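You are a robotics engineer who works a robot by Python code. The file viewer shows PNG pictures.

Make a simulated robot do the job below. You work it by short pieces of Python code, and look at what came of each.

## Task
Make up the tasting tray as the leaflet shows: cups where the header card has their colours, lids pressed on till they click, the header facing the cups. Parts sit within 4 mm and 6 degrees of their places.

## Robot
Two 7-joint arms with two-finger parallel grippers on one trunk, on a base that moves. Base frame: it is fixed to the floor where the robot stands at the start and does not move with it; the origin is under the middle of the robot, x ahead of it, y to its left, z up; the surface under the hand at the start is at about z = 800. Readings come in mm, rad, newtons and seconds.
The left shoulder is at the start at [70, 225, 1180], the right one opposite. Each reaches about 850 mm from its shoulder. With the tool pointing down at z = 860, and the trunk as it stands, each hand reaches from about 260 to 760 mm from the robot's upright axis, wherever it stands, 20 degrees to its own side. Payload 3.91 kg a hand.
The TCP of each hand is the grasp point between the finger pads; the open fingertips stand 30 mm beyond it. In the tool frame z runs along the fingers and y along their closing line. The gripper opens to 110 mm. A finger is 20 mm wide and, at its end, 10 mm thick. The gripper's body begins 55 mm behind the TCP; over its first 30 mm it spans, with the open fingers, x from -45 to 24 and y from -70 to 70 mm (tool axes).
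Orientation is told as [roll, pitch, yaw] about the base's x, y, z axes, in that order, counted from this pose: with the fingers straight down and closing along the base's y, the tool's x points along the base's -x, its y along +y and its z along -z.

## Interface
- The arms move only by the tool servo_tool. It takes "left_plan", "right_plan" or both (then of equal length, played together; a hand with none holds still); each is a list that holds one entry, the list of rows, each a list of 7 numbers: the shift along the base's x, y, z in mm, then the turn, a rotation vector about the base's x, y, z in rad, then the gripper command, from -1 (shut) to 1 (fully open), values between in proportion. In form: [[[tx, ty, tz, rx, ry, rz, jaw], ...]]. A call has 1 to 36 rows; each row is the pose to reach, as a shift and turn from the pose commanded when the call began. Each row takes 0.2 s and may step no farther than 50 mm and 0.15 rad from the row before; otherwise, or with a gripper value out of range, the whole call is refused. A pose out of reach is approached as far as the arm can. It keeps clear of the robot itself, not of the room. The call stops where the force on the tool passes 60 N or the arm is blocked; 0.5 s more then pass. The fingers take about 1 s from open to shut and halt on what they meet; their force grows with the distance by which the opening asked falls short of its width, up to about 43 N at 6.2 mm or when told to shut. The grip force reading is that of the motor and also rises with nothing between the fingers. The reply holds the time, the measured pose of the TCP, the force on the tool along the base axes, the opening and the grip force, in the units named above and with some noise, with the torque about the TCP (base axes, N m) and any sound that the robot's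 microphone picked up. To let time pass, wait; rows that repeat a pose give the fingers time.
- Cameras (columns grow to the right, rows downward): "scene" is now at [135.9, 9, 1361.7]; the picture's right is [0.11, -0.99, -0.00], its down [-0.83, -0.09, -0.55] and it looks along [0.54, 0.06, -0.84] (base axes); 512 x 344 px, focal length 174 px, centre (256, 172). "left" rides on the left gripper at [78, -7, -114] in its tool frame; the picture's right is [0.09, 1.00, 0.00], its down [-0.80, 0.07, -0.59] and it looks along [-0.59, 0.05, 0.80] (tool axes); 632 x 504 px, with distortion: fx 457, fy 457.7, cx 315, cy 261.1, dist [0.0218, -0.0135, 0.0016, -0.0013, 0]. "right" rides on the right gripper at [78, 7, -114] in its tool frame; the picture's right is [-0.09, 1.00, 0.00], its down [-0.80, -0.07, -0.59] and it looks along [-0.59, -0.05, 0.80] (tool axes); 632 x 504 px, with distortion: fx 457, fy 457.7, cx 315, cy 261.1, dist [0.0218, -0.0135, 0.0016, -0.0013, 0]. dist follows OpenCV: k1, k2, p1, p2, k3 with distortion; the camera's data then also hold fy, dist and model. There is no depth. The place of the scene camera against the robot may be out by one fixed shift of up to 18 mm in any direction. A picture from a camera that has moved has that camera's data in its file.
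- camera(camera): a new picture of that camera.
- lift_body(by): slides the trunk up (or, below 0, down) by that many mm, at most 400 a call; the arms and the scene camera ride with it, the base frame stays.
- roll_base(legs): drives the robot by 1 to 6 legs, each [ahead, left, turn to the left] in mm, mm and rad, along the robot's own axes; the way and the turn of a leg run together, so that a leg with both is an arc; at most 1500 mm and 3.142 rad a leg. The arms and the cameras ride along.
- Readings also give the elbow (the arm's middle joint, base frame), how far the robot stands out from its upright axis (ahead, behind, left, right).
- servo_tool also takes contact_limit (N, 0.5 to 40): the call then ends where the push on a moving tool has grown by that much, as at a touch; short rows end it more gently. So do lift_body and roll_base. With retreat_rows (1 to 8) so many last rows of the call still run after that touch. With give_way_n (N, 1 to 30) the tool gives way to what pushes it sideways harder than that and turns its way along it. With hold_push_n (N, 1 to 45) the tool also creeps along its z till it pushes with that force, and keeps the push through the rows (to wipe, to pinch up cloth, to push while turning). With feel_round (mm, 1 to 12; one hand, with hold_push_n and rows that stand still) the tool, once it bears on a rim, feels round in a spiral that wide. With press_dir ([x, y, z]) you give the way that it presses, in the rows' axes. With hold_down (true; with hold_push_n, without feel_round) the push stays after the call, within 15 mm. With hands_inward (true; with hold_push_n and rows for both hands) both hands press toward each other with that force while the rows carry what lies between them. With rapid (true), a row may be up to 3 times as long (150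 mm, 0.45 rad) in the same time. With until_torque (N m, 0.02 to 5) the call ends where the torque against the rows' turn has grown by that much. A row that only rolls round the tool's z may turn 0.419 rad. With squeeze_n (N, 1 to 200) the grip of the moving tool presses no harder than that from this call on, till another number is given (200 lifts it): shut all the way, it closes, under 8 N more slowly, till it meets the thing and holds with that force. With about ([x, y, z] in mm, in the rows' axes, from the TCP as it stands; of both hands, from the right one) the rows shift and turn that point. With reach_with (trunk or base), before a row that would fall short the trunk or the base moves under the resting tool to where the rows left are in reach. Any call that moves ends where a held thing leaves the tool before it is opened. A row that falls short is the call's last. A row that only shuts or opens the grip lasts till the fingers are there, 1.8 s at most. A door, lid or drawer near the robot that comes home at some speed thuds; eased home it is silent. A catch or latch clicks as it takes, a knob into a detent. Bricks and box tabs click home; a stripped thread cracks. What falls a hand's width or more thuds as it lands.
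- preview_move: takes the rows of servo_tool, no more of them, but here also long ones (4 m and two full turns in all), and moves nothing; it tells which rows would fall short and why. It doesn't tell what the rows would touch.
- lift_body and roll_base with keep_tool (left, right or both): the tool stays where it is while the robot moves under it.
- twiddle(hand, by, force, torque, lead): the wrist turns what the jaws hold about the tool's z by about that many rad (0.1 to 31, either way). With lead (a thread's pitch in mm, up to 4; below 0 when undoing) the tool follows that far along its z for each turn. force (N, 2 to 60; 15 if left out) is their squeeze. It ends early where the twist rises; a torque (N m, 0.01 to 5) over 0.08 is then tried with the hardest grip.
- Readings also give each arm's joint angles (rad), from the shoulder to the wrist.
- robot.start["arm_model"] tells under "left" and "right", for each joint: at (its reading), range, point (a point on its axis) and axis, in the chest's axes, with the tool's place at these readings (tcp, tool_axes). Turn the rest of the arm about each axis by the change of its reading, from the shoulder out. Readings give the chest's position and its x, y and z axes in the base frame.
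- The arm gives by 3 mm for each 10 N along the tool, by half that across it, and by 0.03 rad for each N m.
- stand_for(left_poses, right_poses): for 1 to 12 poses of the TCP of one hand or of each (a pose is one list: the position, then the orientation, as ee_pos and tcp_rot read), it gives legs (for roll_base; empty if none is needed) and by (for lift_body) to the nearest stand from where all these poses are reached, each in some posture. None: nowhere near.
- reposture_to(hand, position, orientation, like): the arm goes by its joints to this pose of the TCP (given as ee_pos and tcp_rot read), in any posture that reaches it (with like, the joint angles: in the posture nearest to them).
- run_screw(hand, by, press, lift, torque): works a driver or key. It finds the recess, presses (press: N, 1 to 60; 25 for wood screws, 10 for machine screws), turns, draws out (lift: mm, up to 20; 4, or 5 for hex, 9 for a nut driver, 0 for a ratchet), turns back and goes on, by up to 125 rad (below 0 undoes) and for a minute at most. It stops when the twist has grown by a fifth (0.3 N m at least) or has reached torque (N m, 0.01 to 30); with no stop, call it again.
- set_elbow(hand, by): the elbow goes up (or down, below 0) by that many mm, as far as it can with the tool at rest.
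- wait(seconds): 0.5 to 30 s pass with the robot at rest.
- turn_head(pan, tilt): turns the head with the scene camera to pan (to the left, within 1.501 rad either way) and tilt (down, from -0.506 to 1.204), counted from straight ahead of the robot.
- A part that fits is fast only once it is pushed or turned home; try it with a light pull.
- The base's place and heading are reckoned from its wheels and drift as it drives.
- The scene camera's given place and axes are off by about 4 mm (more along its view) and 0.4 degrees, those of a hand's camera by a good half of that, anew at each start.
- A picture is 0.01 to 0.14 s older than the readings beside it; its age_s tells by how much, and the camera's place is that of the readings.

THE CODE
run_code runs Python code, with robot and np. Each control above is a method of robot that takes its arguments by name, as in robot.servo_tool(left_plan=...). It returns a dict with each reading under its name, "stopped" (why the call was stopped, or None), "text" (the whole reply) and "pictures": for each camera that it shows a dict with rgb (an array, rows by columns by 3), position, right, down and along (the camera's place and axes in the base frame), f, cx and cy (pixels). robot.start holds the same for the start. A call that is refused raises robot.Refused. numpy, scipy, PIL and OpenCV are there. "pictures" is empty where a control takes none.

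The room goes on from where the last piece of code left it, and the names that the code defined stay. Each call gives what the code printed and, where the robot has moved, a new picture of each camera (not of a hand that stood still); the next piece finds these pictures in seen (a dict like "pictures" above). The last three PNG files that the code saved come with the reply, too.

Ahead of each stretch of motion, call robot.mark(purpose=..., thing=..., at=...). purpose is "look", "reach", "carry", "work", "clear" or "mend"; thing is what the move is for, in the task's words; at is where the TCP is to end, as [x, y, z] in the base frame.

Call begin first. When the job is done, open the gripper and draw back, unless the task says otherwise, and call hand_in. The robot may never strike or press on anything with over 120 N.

Request:
begin()

```text
The code runs in /workdir/runs/start0.
time: 0.0
left_ee_pos: [536.9, 243.7, 1104.3]
left_tcp_rot: [0.001, 0.001, -0.001]
left_force: [0.5, 0.3, 0.1]
left_moment: [0.01, -0.01, 0.0]
left_finger_gap: 109.9
left_grip_force: 0.0
left_joint angles: [2.386, 0.534, -2.271, 1.447, -1.463, 0.695, 2.276]
left_elbow: [259.2, 363.0, 1365.3]
right_ee_pos: [402.8, -189.4, 1041.8]
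right_tcp_rot: [0.001, 0.0, 0.001]
right_force: [-0.8, -0.3, 0.0]
right_moment: [0.03, -0.01, 0.01]
right_finger_gap: 110.1
right_grip_force: 0.1
right_joint angles: [2.292, 0.822, -1.958, 2.119, -1.463, 0.485, 2.801]
right_elbow: [240.2, -431.0, 1317.3]
trunk travel left (down, up): [-675.0, 265.0]
robot x, y, heading: [-2.1, 1.6, -0.0]
stands out: [589.0, 265.0, 446.0, 505.0]
chest position: [5.2, -0.2, 1179.2]
chest axes: [[1.0, 0.0, -0.0041], [0.0, 1.0, 0.0001], [0.0041, -0.0001, 1.0]]
head pan, tilt: [0.112, 0.99]
at 0 s; pictures: scene, right, left
```

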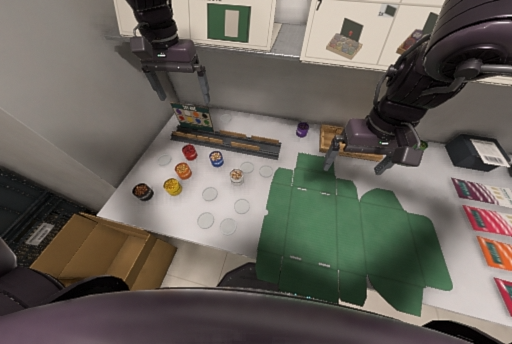

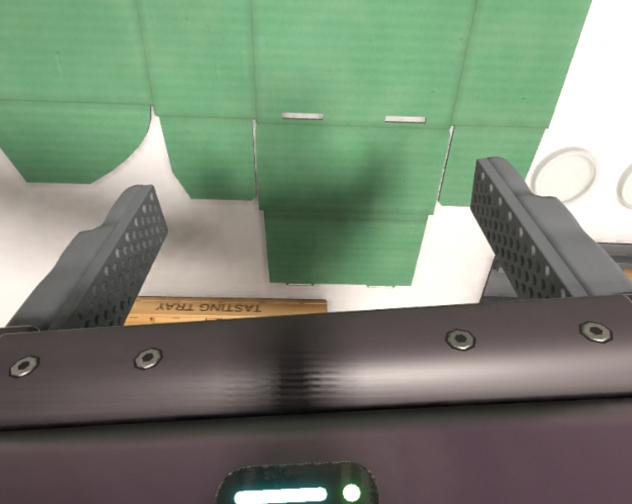

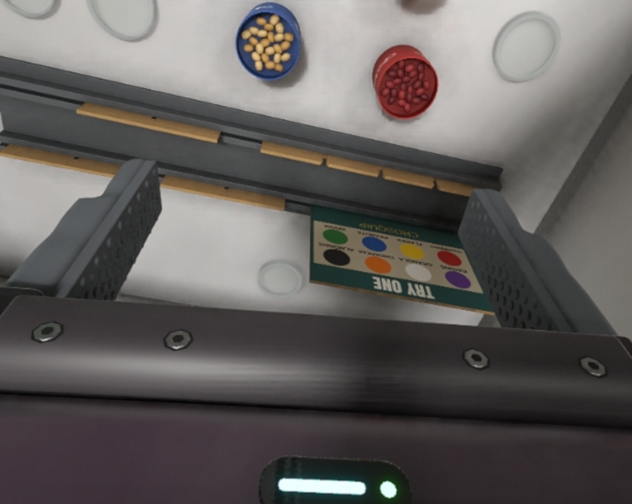

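```python
from PIL import Image
import cv2, os
print(os.getcwd())
print(robot.start.keys())
P=robot.start['pictures']
for k,v in P.items():
    print(k,{a:(b if a!='rgb' else b.shape) for a,b in v.items()})
def save(img,name,s=1,box=None):
    im=Image.fromarray(np.asarray(img).astype(np.uint8))
    if box: im=im.crop(box)
    im=im.resize((int(im.width*s),int(im.height*s)),Image.LANCZOS)
    im.save(name)
save(P['scene']['rgb'],'a.png',3)
save(P['left']['rgb'],'b.png',2)
print(robot.start['arm_model'])
```

```text
/workdir/runs/start0
dict_keys(['stopped', 'text', 'time', 'left_ee_pos', 'left_tcp_rot', 'left_force', 'left_moment', 'left_finger_gap', 'left_grip_force', 'left_joint angles', 'left_elbow', 'right_ee_pos', 'right_tcp_rot', 'right_force', 'right_moment', 'right_finger_gap', 'right_grip_force', 'right_joint angles', 'right_elbow', 'trunk travel left (down, up)', 'robot x, y, heading', 'stands out', 'chest position', 'chest axes', 'head pan, tilt', 'pictures', 'arm_model'])
scene {'position': array([ 135.9,    9. , 1361.7]), 'right': array([ 1.116e-01, -9.937e-01, -5.000e-04]), 'down': array([-0.8324, -0.0932, -0.5463]), 'along': array([ 0.5428,  0.0614, -0.8376]), 'f': 174.4, 'cx': 256.0, 'cy': 172.0, 'age_s': 0.081, 'rgb': (344, 512, 3)}
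right {'position': array([ 323.8, -180.8, 1155.9]), 'right': array([ 8.900e-02,  9.961e-01, -1.000e-04]), 'down': array([ 0.8017, -0.0715,  0.5935]), 'along': array([ 0.5911, -0.0529, -0.8048]), 'f': 457.0, 'cx': 315.0, 'cy': 261.1, 'fy': 457.7, 'dist': array([ 0.0218, -0.0135,  0.0016, -0.0013,  0.    ]), 'model': 'radial', 'age_s': 0.086, 'rgb': (504, 632, 3)}
left {'position': array([ 460. ,  236.2, 1219.3]), 'right': array([-8.690e-02,  9.962e-01,  9.000e-04]), 'down': array([0.8011, 0.0694, 0.5945]), 'along': array([ 0.5922,  0.0524, -0.8041]), 'f': 457.0, 'cx': 315.0, 'cy': 261.1, 'fy': 457.7, 'dist': array([ 0.0218, -0.0135,  0.0016, -0.0013,  0.    ]), 'model': 'radial', 'age_s': 0.097, 'rgb': (504, 632, 3)}
{'left': {'at': [2.38621, 0.53372, -2.27085, 1.4474, -1.46189, 0.69412, 2.27521], 'range': [[-1.15192, 2.96706], [-0.40143, 2.56563], [-2.56563, 2.56563], [0.03491, 2.51327], [-1.46608, 1.46608], [-2.00713, 2.00713], [-3.00197, 3.00197]], 'point': [[65.2, 155.1, 0.5], [65.2, 225.1, 0.5], [118.1, 270.9, 57.1], [256.2, 364.5, 186.1], [495.0, 207.9, 177.1], [526.5, 244.4, 119.6], [526.9, 244.4, 64.6]], 'axis': [[0.0, -1.0, 0.0001], [-0.7308, 0.0, 0.6826], [-0.5876, -0.5088, -0.6291], [0.3352, 0.5546, -0.7616], [-0.4926, -0.586, -0.6434], [-0.762, 0.6476, -0.0064], [-0.0081, 0.0004, 1.0]], 'slides': [False, False, False, False, False, False, False], 'tcp': [528.0, 244.3, -70.3], 'tool_axes': [[-1.0, 0.0001, -0.0081], [0.0001, 1.0, -0.0004], [0.0081, -0.0004, -1.0]]}, 'right': {'at': [2.29109, 0.82118, -1.95878, 2.119, -1.46206, 0.48468, 2.80073], 'range': [[-1.15192, 2.96706], [-0.40143, 2.56563], [-2.56563, 2.56563], [0.03491, 2.51327], [-1.46608, 1.46608], [-2.00713, 2.00713], [-3.00197, 3.00197]], 'point': [[65.2, -154.9, 0.5], [65.2, -224.9, 0.5], [111.1, -290.8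, 41.1], [233.4, -431.9, 139.2], [358.7, -175.7, 121.9], [392.1, -187.5, 55.8], [392.4, -187.5, 0.8]], 'axis': [[0.0, -1.0, 0.0001], [0.6627, 0.0, -0.7489], [0.5103, -0.732, 0.4515], [-0.406, 0.2578, 0.8768], [0.8306, -0.2961, 0.4716], [0.3349, 0.9422, 0.0018], [0.0068, -0.0005, -1.0]], 'slides': [False, False, False, False, False, False, False], 'tcp': [393.4, -187.6, -134.2], 'tool_axes': [[-1.0, 0.0006, -0.0068], [0.0006, 1.0, -0.0005], [0.0068, -0.0005, -1.0]]}}
at 0 s; pictures: a.png, b.png
```

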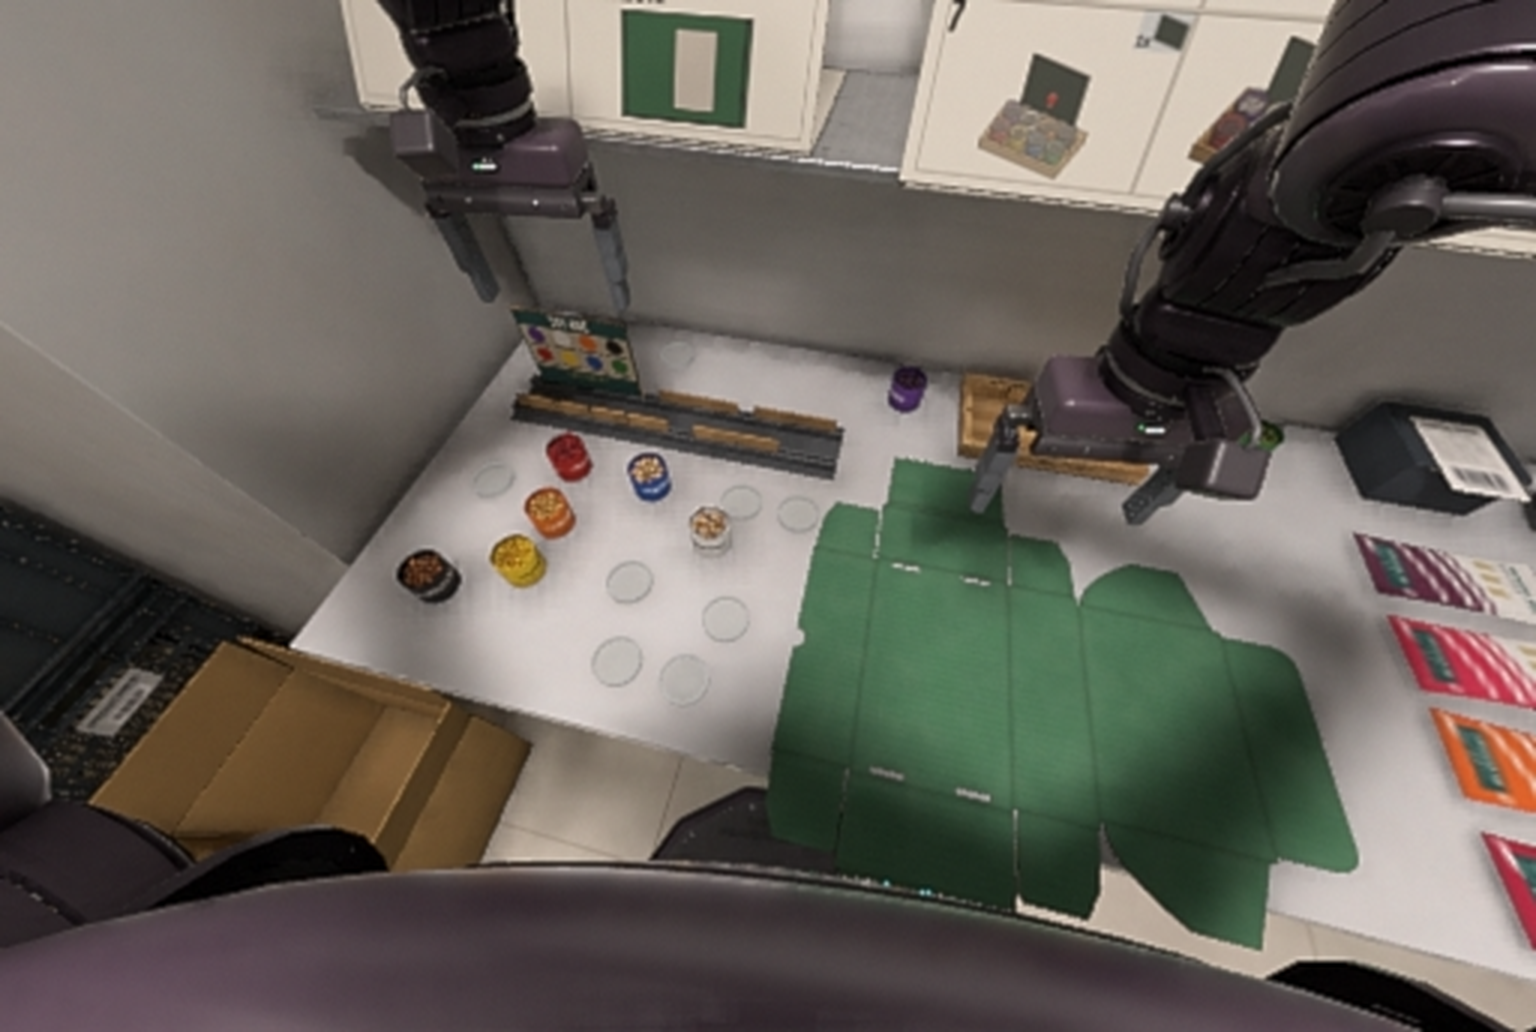

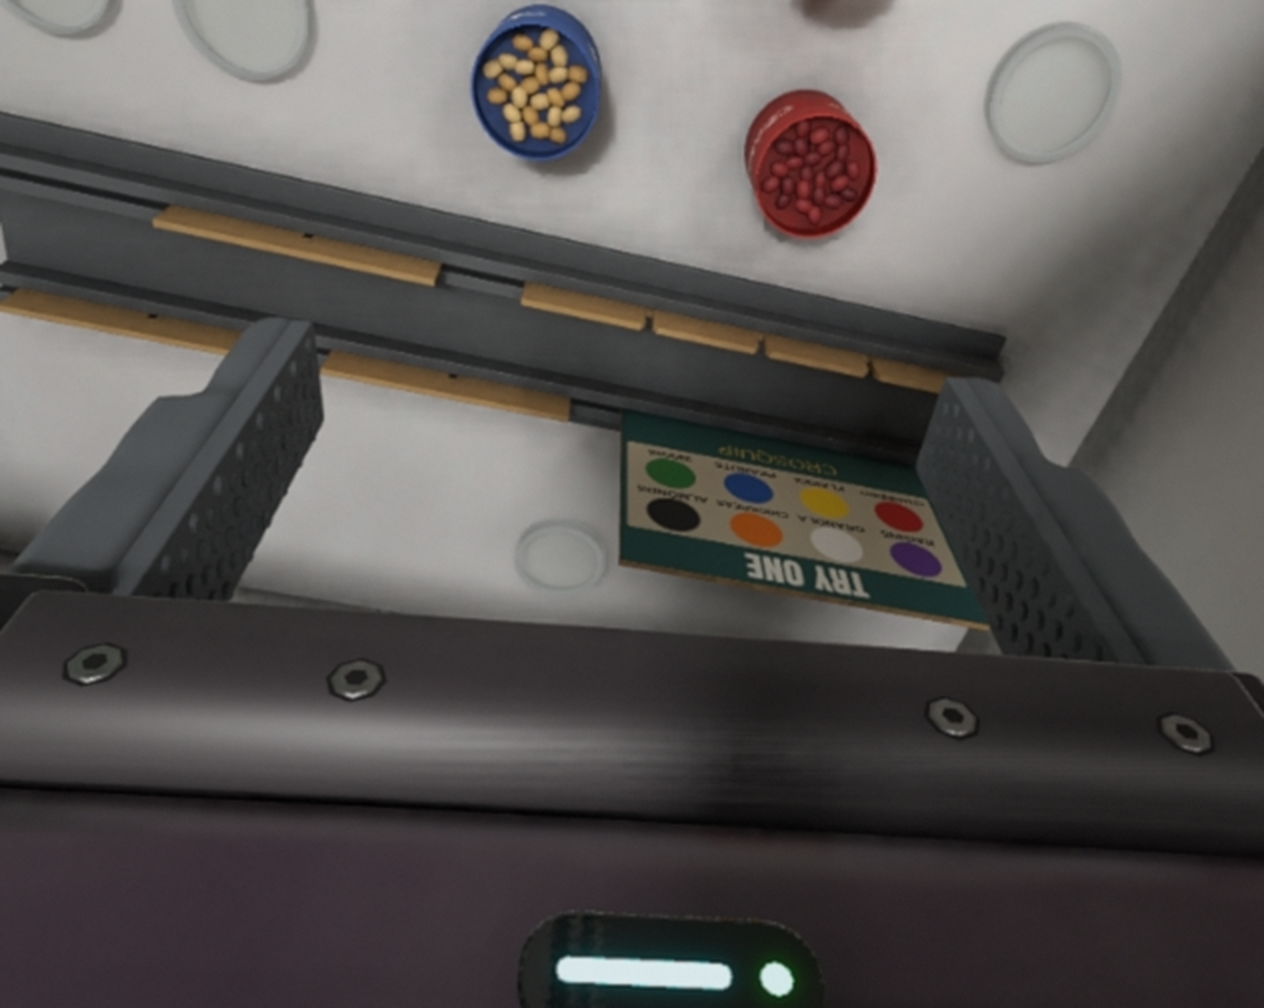

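```python
robot.mark(purpose="look", thing="leaflet", at=[402.8,-189.4,1041.8])
r=robot.turn_head(pan=-0.15, tilt=0.25)
print(r['text'])
c=robot.camera(camera='scene')
print(c.keys())
save(c['pictures']['scene']['rgb'],'a.png',3)
```

```text
time: 1.5
left_ee_pos: [536.8, 243.6, 1104.0]
left_tcp_rot: [0.001, 0.003, -0.001]
left_force: [0.3, 0.1, 1.0]
left_moment: [-0.02, 0.0, -0.01]
left_finger_gap: 109.9
left_grip_force: 0.1
left_joint angles: [2.386, 0.534, -2.271, 1.447, -1.463, 0.695, 2.276]
left_elbow: [259.2, 363.0, 1365.3]
right_ee_pos: [403.1, -189.6, 1042.2]
right_tcp_rot: [0.001, 0.0, 0.001]
right_force: [0.7, 0.5, 0.5]
right_moment: [0.03, 0.02, 0.02]
right_finger_gap: 110.1
right_grip_force: 0.1
right_joint angles: [2.292, 0.82, -1.958, 2.117, -1.463, 0.487, 2.798]
right_elbow: [240.2, -431.0, 1317.3]
trunk travel left (down, up): [-675.0, 265.0]
robot x, y, heading: [-2.1, 1.6, -0.0]
stands out: [589.0, 265.0, 446.0, 505.0]
chest position: [5.2, -0.2, 1179.2]
chest axes: [[1.0, 0.0, -0.0041], [0.0, 1.0, 0.0001], [0.0041, -0.0001, 1.0]]
head pan, tilt: [-0.15, 0.248]
dict_keys(['stopped', 'text', 'taken', 'pictures'])
at 1 s; pictures: scene, a.png
```

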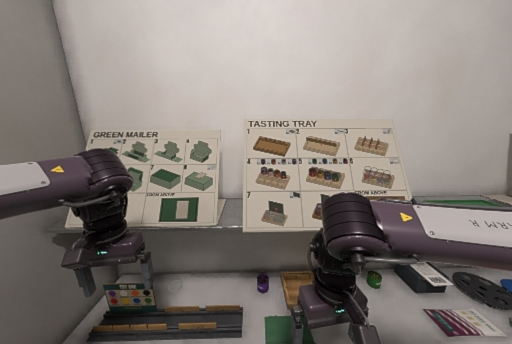

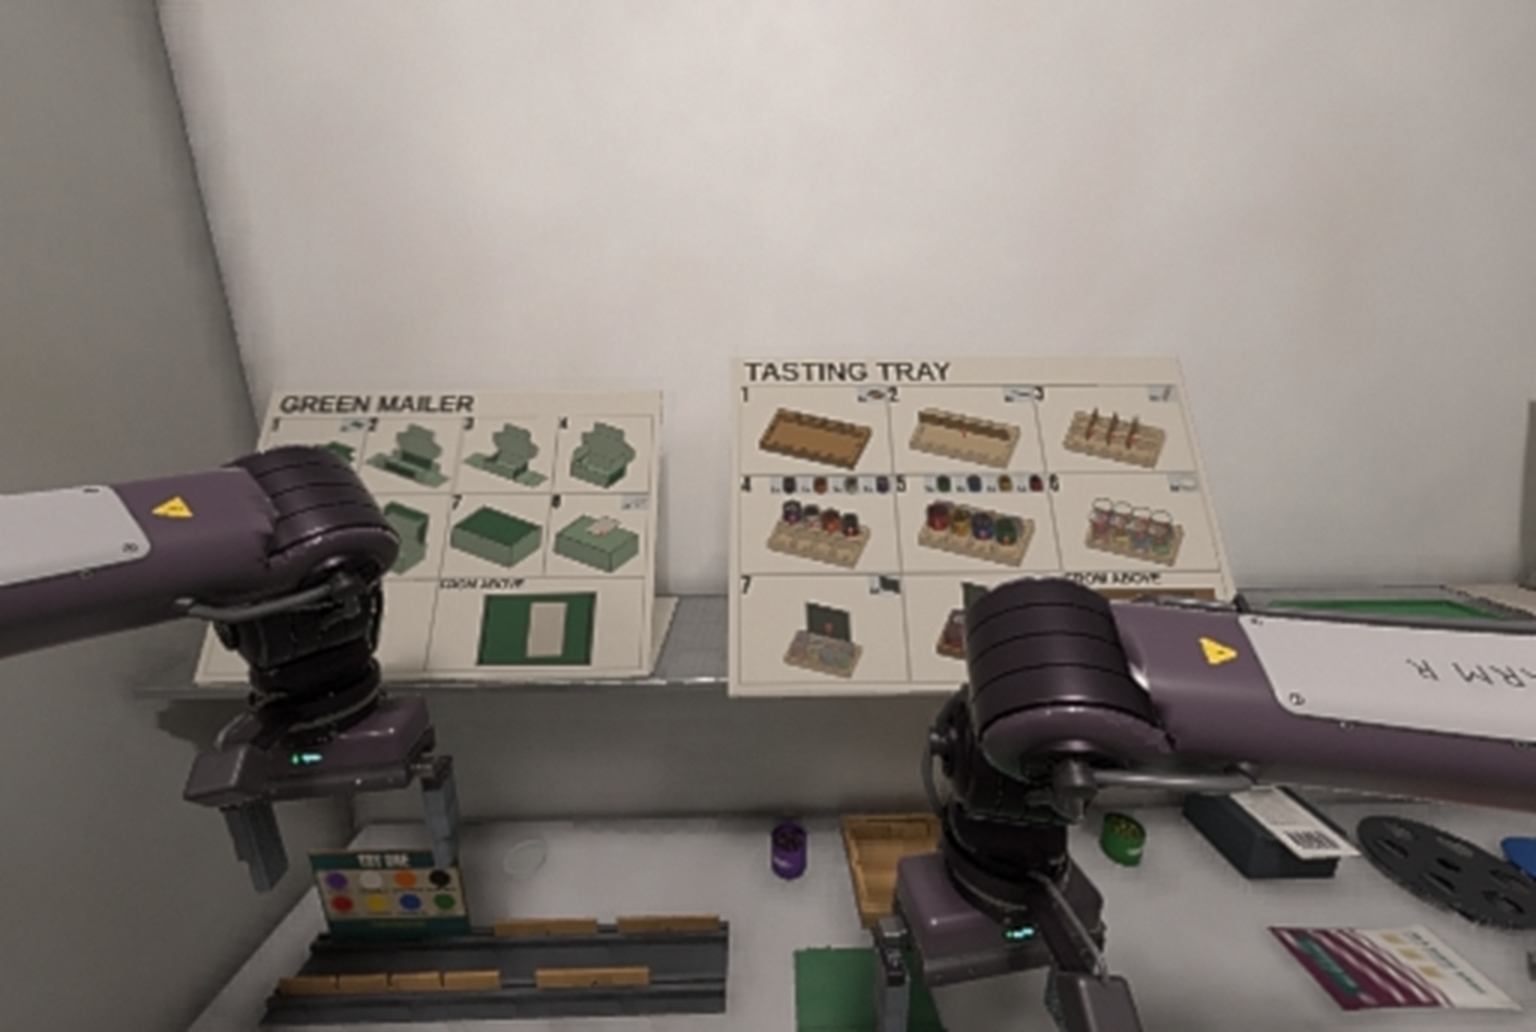

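```python
def avg(cam,n=8):
    ims=[]
    for i in range(n):
        c=robot.camera(camera=cam)['pictures'][cam]
        ims.append(c['rgb'].astype(float))
    c=dict(c); c['rgb']=np.clip(np.mean(ims,0),0,255).astype(np.uint8)
    return c
S1=avg('scene',12)
print({a:b for a,b in S1.items() if a!='rgb'})
save(S1['rgb'],'a.png',8,(235,112,420,238))
save(S1['rgb'],'b.png',6,(60,260,300,344))
```

```text
{'position': array([ 166.6,  -16.9, 1436.5]), 'right': array([-1.502e-01, -9.887e-01,  5.000e-04]), 'down': array([-0.2468,  0.0369, -0.9684]), 'along': array([ 0.9574, -0.1455, -0.2495]), 'f': 174.4, 'cx': 256.0, 'cy': 172.0, 'age_s': 0.075}
at 1 s; pictures: a.png, b.png
```

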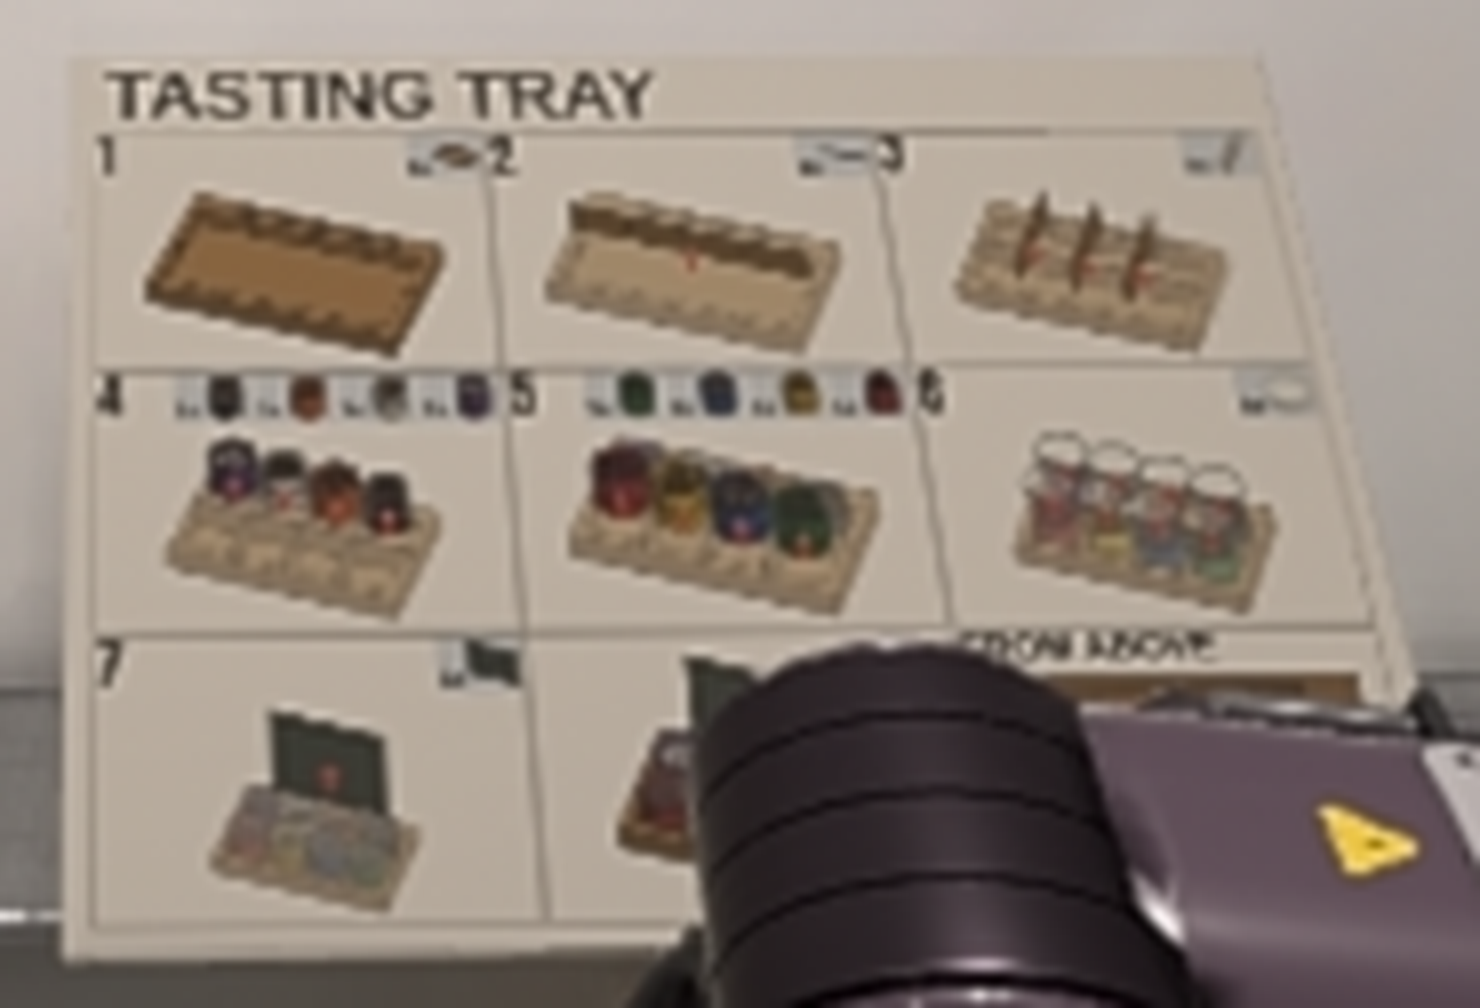

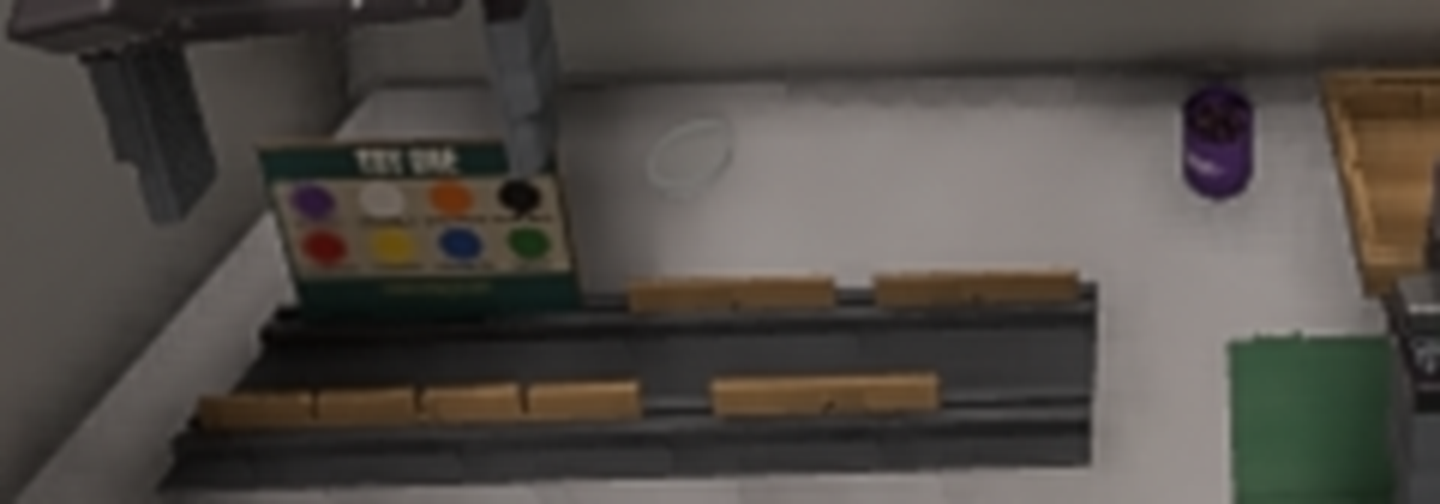

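```python
from scipy.spatial.transform import Rotation as Rot
np.set_printoptions(precision=1,suppress=True,linewidth=160)
S0=P['scene']; L0=P['left']; R0=P['right']
def Kof(c): return np.array([[c['f'],0,c['cx']],[0,c.get('fy',c['f']),c['cy']],[0,0,1.]])
def ray(c,u,v):
    if 'dist' in c:
        p=cv2.undistortPoints(np.array([[[u,v]]],float),Kof(c),np.array(c['dist'],float))[0,0]
    else: p=[(u-c['cx'])/c['f'],(v-c['cy'])/c['f']]
    d=np.array(c['right'])*p[0]+np.array(c['down'])*p[1]+np.array(c['along'])
    return d/np.linalg.norm(d)
def onz(c,u,v,z):
    d=ray(c,u,v); o=np.array(c['position']); return o+d*(z-o[2])/d[2]
def proj(c,X):
    X=np.atleast_2d(np.array(X,float))-c['position']
    M=np.array([c['right'],c['down'],c['along']])
    Y=X@M.T; x=Y[:,0]/Y[:,2]; y=Y[:,1]/Y[:,2]
    if 'dist' in c:
        k1,k2,p1,p2,k3=c['dist']; r2=x*x+y*y; f=1+k1*r2+k2*r2*r2+k3*r2**3
        x,y=x*f+2*p1*x*y+p2*(r2+2*x*x), y*f+p1*(r2+2*y*y)+2*p2*x*y
    return np.c_[c['cx']+c['f']*x, c['cy']+c.get('fy',c['f'])*y]
def tri(*obs):
    A=np.zeros((3,3)); b=np.zeros(3)
    for c,u,v in obs:
        d=ray(c,u,v); M=np.eye(3)-np.outer(d,d); A+=M; b+=M@np.array(c['position'])
    X=np.linalg.solve(A,b)
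    return X,[np.round(proj(c,X)[0]-[u,v],1) for c,u,v in obs]
print('leaflet BL',tri((S0,901/3,182/3),(S1,729/3,694/3)))
print('leaflet 7 arrow',tri((S0,1051/3,100/3),(S1,829/3,628/3)))
print('mailer leaf BR',tri((S0,812/3,150/3),(S1,650/3,675/3)))
print('header TR',tri((S0,627/3,320/3),(S1,458/3,849/3),(L0,310,282)))
print('header purple',tri((S0,535/3,334/3),(S1,336/3,880/3),(L0,457.5,279.5)))
print('blue top',tri((S0,648/3,468/3),(L0,268,44.5)))
print('red top',tri((S0,566/3,448/3),(L0,408.5,87.5)))
print('lid L',tri((S0,493/3,480/3),(L0,526,46.5)))
print('lid back',tri((S0,677/3,355/3),(L0,280.5,277),(S1,524/3,857/3)))
for n,(u,v) in dict(trayBL=(961,373),trayFL=(958,455),trayFR=(1150,480),purple=(905,400),rackFL=(511,420),rackFR=(834,478),tableFL=(290,645),tableF=(768,772),black=(432,585),lid1=(617,661),lid2=(685,679)).items():
    print(n,onz(S0,u/3,v/3,800))
print('green',onz(S1,1122/3,852/3,800),'trayBL',onz(S1,840/3,815/3,825))
print('tray R0',onz(R0,327,299,825),onz(R0,327,299,800))
```

```text
leaflet BL (array([ 586. ,  -44.9, 1162. ]), [array([0., 0.]), array([-0., -0.])])
leaflet 7 arrow (array([ 601.2, -139.8, 1213. ]), [array([0.4, 0.2]), array([-0.3, -0.1])])
mailer leaf BR (array([ 620.7,   27.2, 1167. ]), [array([0.1, 0. ]), array([-0.1, -0. ])])
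header TR (array([686. , 252.4, 936.8]), [array([0. , 0.6]), array([ 0.2, -1.6]), array([ 0.3, -2.9])])
header purple (array([703.3, 392.2, 894.6]), [array([ 1.1, -0.3]), array([ 0.4, -0.8]), array([ 5.7, -4.3])])
blue top (array([538.4, 208.5, 830.1]), [array([ 0.5, -0.3]), array([ 2.3, -1.9])])
red top (array([561.9, 326.1, 826.4]), [array([ 0.7, -0.2]), array([ 2.9, -1.6])])
lid L (array([530.4, 433.9, 780.5]), [array([ 1. , -0.1]), array([ 4.6, -1.6])])
lid back (array([789.1, 227.1, 803.8]), [array([ 0.4, -0.5]), array([ 1.6, -2. ]), array([-0., -0.])])
trayBL [ 798.  -219.2  800. ]
trayFL [ 629.6 -200.4  800. ]
trayFR [ 614.2 -452.6  800. ]
purple [ 728.9 -130.6  800. ]
rackFL [624.1 440.8 800. ]
rackFR [570.4 -31.3 800. ]
tableFL [272.1 555.9 800. ]
tableF [204.8  17.  800. ]
black [359.1 433.5 800. ]
lid1 [294.9 192.1 800. ]
lid2 [284.  114.9 800. ]
green [ 676.1 -594.7  800. ] trayBL [ 772.6 -215.3  825. ]
tray R0 [ 612.7 -195.1  825. ] [ 634.5 -196.2  800. ]
at 1 s; pictures: none, as the robot has not moved
```

```python
robot.mark(purpose="look", thing="tray", at=[402.8,-189.4,1041.8])
r=robot.turn_head(pan=-0.75, tilt=0.75)
S2=avg('scene',10)
print({a:b for a,b in S2.items() if a!='rgb'})
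save(S2['rgb'],'a.png',3)
for n,(u,v) in dict(m1=(770,830),m2=(1262,948),m3=(1090,915),m4=(1358,865),m5=(895,458),m6=(835,503),tableR=(1500,970)).items():
    print(n,onz(S0,u/3,v/3,800))
```

```text
{'position': array([ 126.4,  -66.2, 1382.9]), 'right': array([-0.7, -0.7,  0. ]), 'down': array([-0.5,  0.5, -0.7]), 'along': array([ 0.5, -0.5, -0.7]), 'f': 174.4, 'cx': 256.0, 'cy': 172.0, 'age_s': 0.079}
m1 [156.9   9.8 800. ]
m2 [ 118.8 -406.6  800. ]
m3 [ 125.5 -269.2  800. ]
m4 [ 188.9 -514.8  800. ]
m5 [ 614.5 -113.5  800. ]
m6 [529.7 -34.3 800. ]
tableR [ 125.9 -594.4  800. ]
at 3 s; pictures: scene, a.png
```

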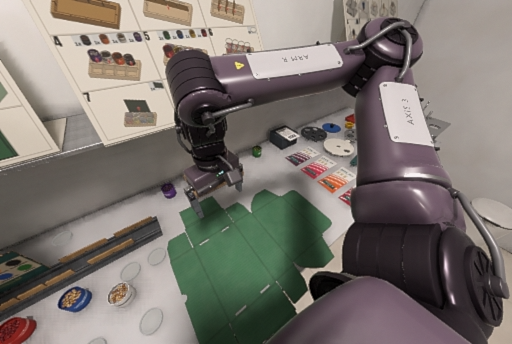

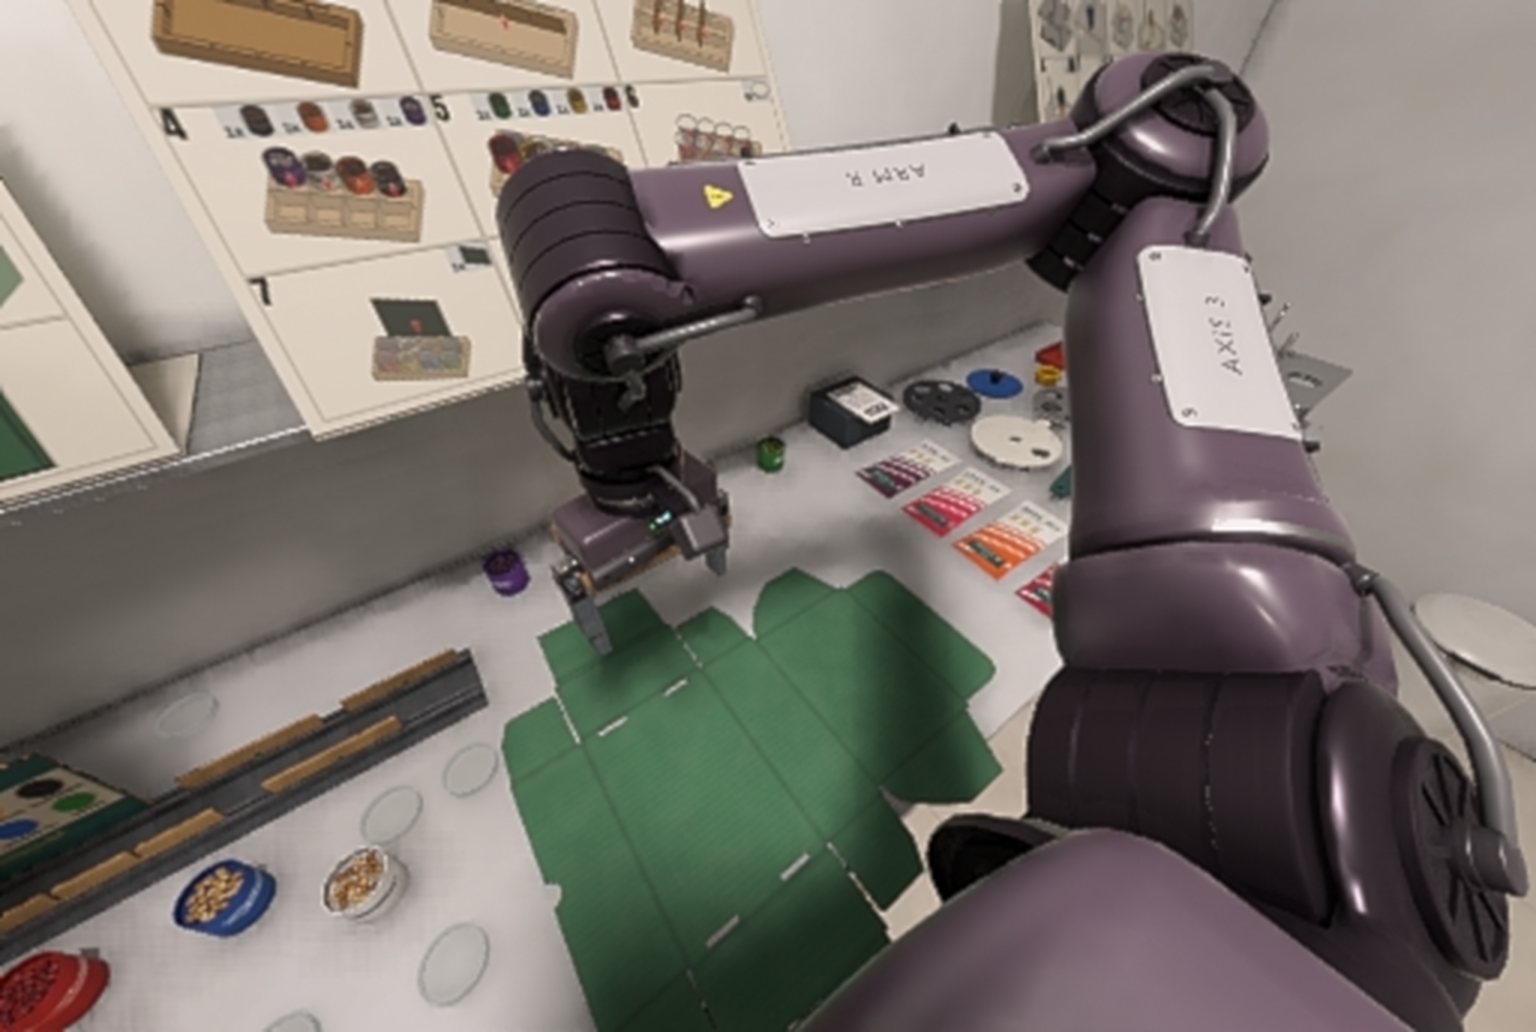

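```python
np.set_printoptions(precision=3,suppress=True,linewidth=160)
AM=robot.start['arm_model']
def fk_chest(hand,q):
    m=AM[hand]; Rm=np.eye(3); t=np.zeros(3); pts=[]
    for i in range(7):
        p=np.array(m['point'][i]); a=np.array(m['axis'][i]); a=a/np.linalg.norm(a)
        pts.append(Rm@p+t)
        Ri=Rot.from_rotvec(a*(q[i]-m['at'][i])).as_matrix()
        t=Rm@(p-Ri@p)+t; Rm=Rm@Ri
    return Rm@np.array(m['tcp'])+t, Rm@np.array(m['tool_axes']).T, np.array(pts)
for h in ('left','right'):
    for q4 in (0.035,0.5,1.0,1.5):
        q=np.array(AM[h]['at']); q[3]=q4; q[4]=0
        tcp,Rm,pts=fk_chest(h,q); print(h,q4,np.linalg.norm(pts[5]-pts[1]),np.linalg.norm(pts[3]-pts[1]),np.linalg.norm(pts[5]-pts[3]),np.linalg.norm(pts[5]-tcp))
tcp,Rm,pts=fk_chest('left',np.zeros(7)); print(tcp,Rm,pts)
tcp,Rm,pts=fk_chest('right',np.zeros(7)); print(tcp,Rm,pts)
print(robot.stand_for(right_poses=[[740,-250,830,0,0,-0.12],[720,-430,830,0,0,-0.12]]))
print(robot.stand_for(left_poses=[[740,-250,830,0,0,-0.12],[720,-430,830,0,0,-0.12]]))
print(robot.stand_for(left_poses=[[740,-250,830,0,0,-0.12],[720,-430,830,0,0,-0.12],[360,430,830,0,0,0],[560,330,830,0,0,0]]))
print('shelf edge',tri((S1,700/3,682/3),(S2,240/3,445/3)))
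print('leaf BL',tri((S0,901/3,182/3),(S1,729/3,694/3),(S2,314/3,440/3)))
print('mailer leaf BR',tri((S0,812/3,150/3),(S1,650/3,675/3),(S2,182/3,452/3)))
print('green top',tri((S1,1123/3,827/3),(S2,771/3,446/3)))
print('purple top',tri((S1,789/3,835/3),(S2,503/3,561/3),(S0,909/3,378/3)))
```

```text
left 0.035 660.5747430097924 300.6005988017988 360.5960295686274 189.9059504070369
left 0.5 649.5269680557736 300.6005988017988 360.5960295686275 189.90595040703698
left 1.0 599.0582664072843 300.6005988017988 360.59602956862744 189.90595040703695
left 1.5 511.8119305234226 300.6005988017988 360.5960295686275 189.90595040703698
right 0.035 660.5785725247353 300.6292234630559 360.5736725149673 190.0044736315437
right 0.5 649.543418509332 300.6292234630559 360.57367251496737 190.00447363154368
right 1.0 599.0866641930403 300.6292234630559 360.57367251496737 190.0044736315437
right 1.5 511.84965404346667 300.6292234630559 360.5736725149673 190.00447363154376
[  68.733  224.939 -849.386] [[-1.     0.     0.004]
 [ 0.     1.    -0.   ]
 [-0.004 -0.    -1.   ]] [[  65.2    155.1      0.5  ]
 [  65.205  225.1      0.488]
 [  65.547  225.101  -89.509]
 [  86.438  225.134 -299.36 ]
 [  67.547  225.068 -584.444]
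 [  67.948  225.055 -659.481]
 [  68.182  225.    -714.482]]
[  68.596 -225.096 -849.464] [[-1.     0.     0.004]
 [ 0.     1.    -0.   ]
 [-0.004 -0.    -1.   ]] [[  65.2   -154.9      0.5  ]
 [  65.195 -224.9      0.512]
 [  65.552 -224.963  -89.476]
 [  86.386 -224.992 -299.372]
 [  67.469 -225.06  -584.468]
 [  67.705 -225.024 -659.461]
 [  67.995 -225.036 -714.461]]
{'stopped': None, 'text': 'legs: [[225.0, 150.0, 0.0], [0.0, 0.0, 0.262]]\nby: -100.0', 'legs': [[225.0, 150.0, 0.0], [0.0, 0.0, 0.262]], 'by': -100.0, 'pictures': {}}
{'stopped': None, 'text': 'legs: [[75.0, 0.0, 0.0], [0.0, 0.0, -1.571]]\nby: -100.0', 'legs': [[75.0, 0.0, 0.0], [0.0, 0.0, -1.571]], 'by': -100.0, 'pictures': {}}
{'stopped': None, 'text': 'legs: [[75.0, -75.0, 0.0], [0.0, 0.0, -1.047]]\nby: -100.0', 'legs': [[75.0, -75.0, 0.0], [0.0, 0.0, -1.047]], 'by': -100.0, 'pictures': {}}
shelf edge (array([ 543.213,  -14.442, 1197.46 ]), [array([-1.9,  2.3]), array([ 1.4, -3.4])])
leaf BL (array([ 574.918,  -42.874, 1166.925]), [array([-0.3,  0. ]), array([-0.5,  0.8]), array([ 0.5, -1.2])])
mailer leaf BR (array([ 616.538,   27.498, 1168.158]), [array([-0.1,  0.3]), array([-0.3,  0.4]), array([ 0.1, -0.9])])
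green top (array([ 693.277, -606.327,  822.732]), [array([-0.2,  0.2]), array([ 0.1, -0.2])])
purple top (array([ 752.191, -133.615,  821.606]), [array([-0.5,  0.2]), array([ 0.1, -0.3]), array([0.2, 0.1])])
at 3 s; pictures: scene
```

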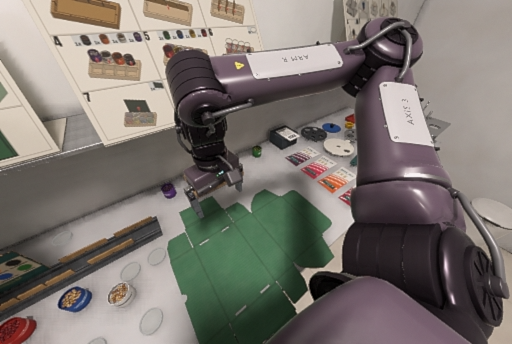

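```python
def axes_at(hand,q):
    m=AM[hand]; Rm=np.eye(3); out=[]
    for i in range(7):
        a=np.array(m['axis'][i]); a=a/np.linalg.norm(a); out.append(Rm@a)
        Rm=Rm@Rot.from_rotvec(a*(q[i]-m['at'][i])).as_matrix()
    return np.array(out)
print(axes_at('left',np.zeros(7))); print(axes_at('right',np.zeros(7)))
r=robot.preview_move(right_plan=[[[100,-100,-100,0,0,0,1]]]); print(r)
r=robot.preview_move(right_plan=[[[330,-140,-180,0,0,0,1]]]); print(r)
print([m for m in dir(robot) if not m.startswith('_')])
save(S2['rgb'],'a.png',8,(0,60,200,200))
save(S0['rgb'],'b.png',8,(120,90,300,240))
```

```text
[[ 0.    -1.     0.   ]
 [ 1.    -0.     0.004]
 [-0.004  0.     1.   ]
 [-0.    -1.     0.   ]
 [ 1.     0.     0.004]
 [ 0.    -1.     0.   ]
 [-0.004  0.     1.   ]]
[[ 0.    -1.     0.   ]
 [-1.     0.    -0.004]
 [ 0.004 -0.    -1.   ]
 [-0.    -1.     0.   ]
 [-1.     0.    -0.004]
 [-0.    -1.     0.   ]
 [ 0.004 -0.    -1.   ]]
{'stopped': None, 'text': 'every row is in reach', 'every row is in reach': '', 'pictures': {}}
{'stopped': None, 'text': 'right hand would fall short: row 1 (row 1: joint 3 at its end (1 is at the shoulder); short by 70.0 mm and 0.0 rad; no clear posture reaches the last pose from here; it does with the base 100.0 mm ahead and 0.0 to the left; it does with the tool turned by [0.0, -0.524, 0.0] rad about the base axes; with reach_with the robot looks for a place from which the rows are in reach)', 'right hand would fall short': 'row 1 (row 1: joint 3 at its end (1 is at the shoulder); short by 70.0 mm and 0.0 rad; no clear posture reaches the last pose from here; it does with the base 100.0 mm ahead and 0.0 to the left; it does with the tool turned by [0.0, -0.524, 0.0] rad about the base axes; with reach_with the robot looks for a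 place from which the rows are in reach)', 'pictures': {}}
['Refused', 'start']
at 3 s; pictures: scene, a.png, b.png
```

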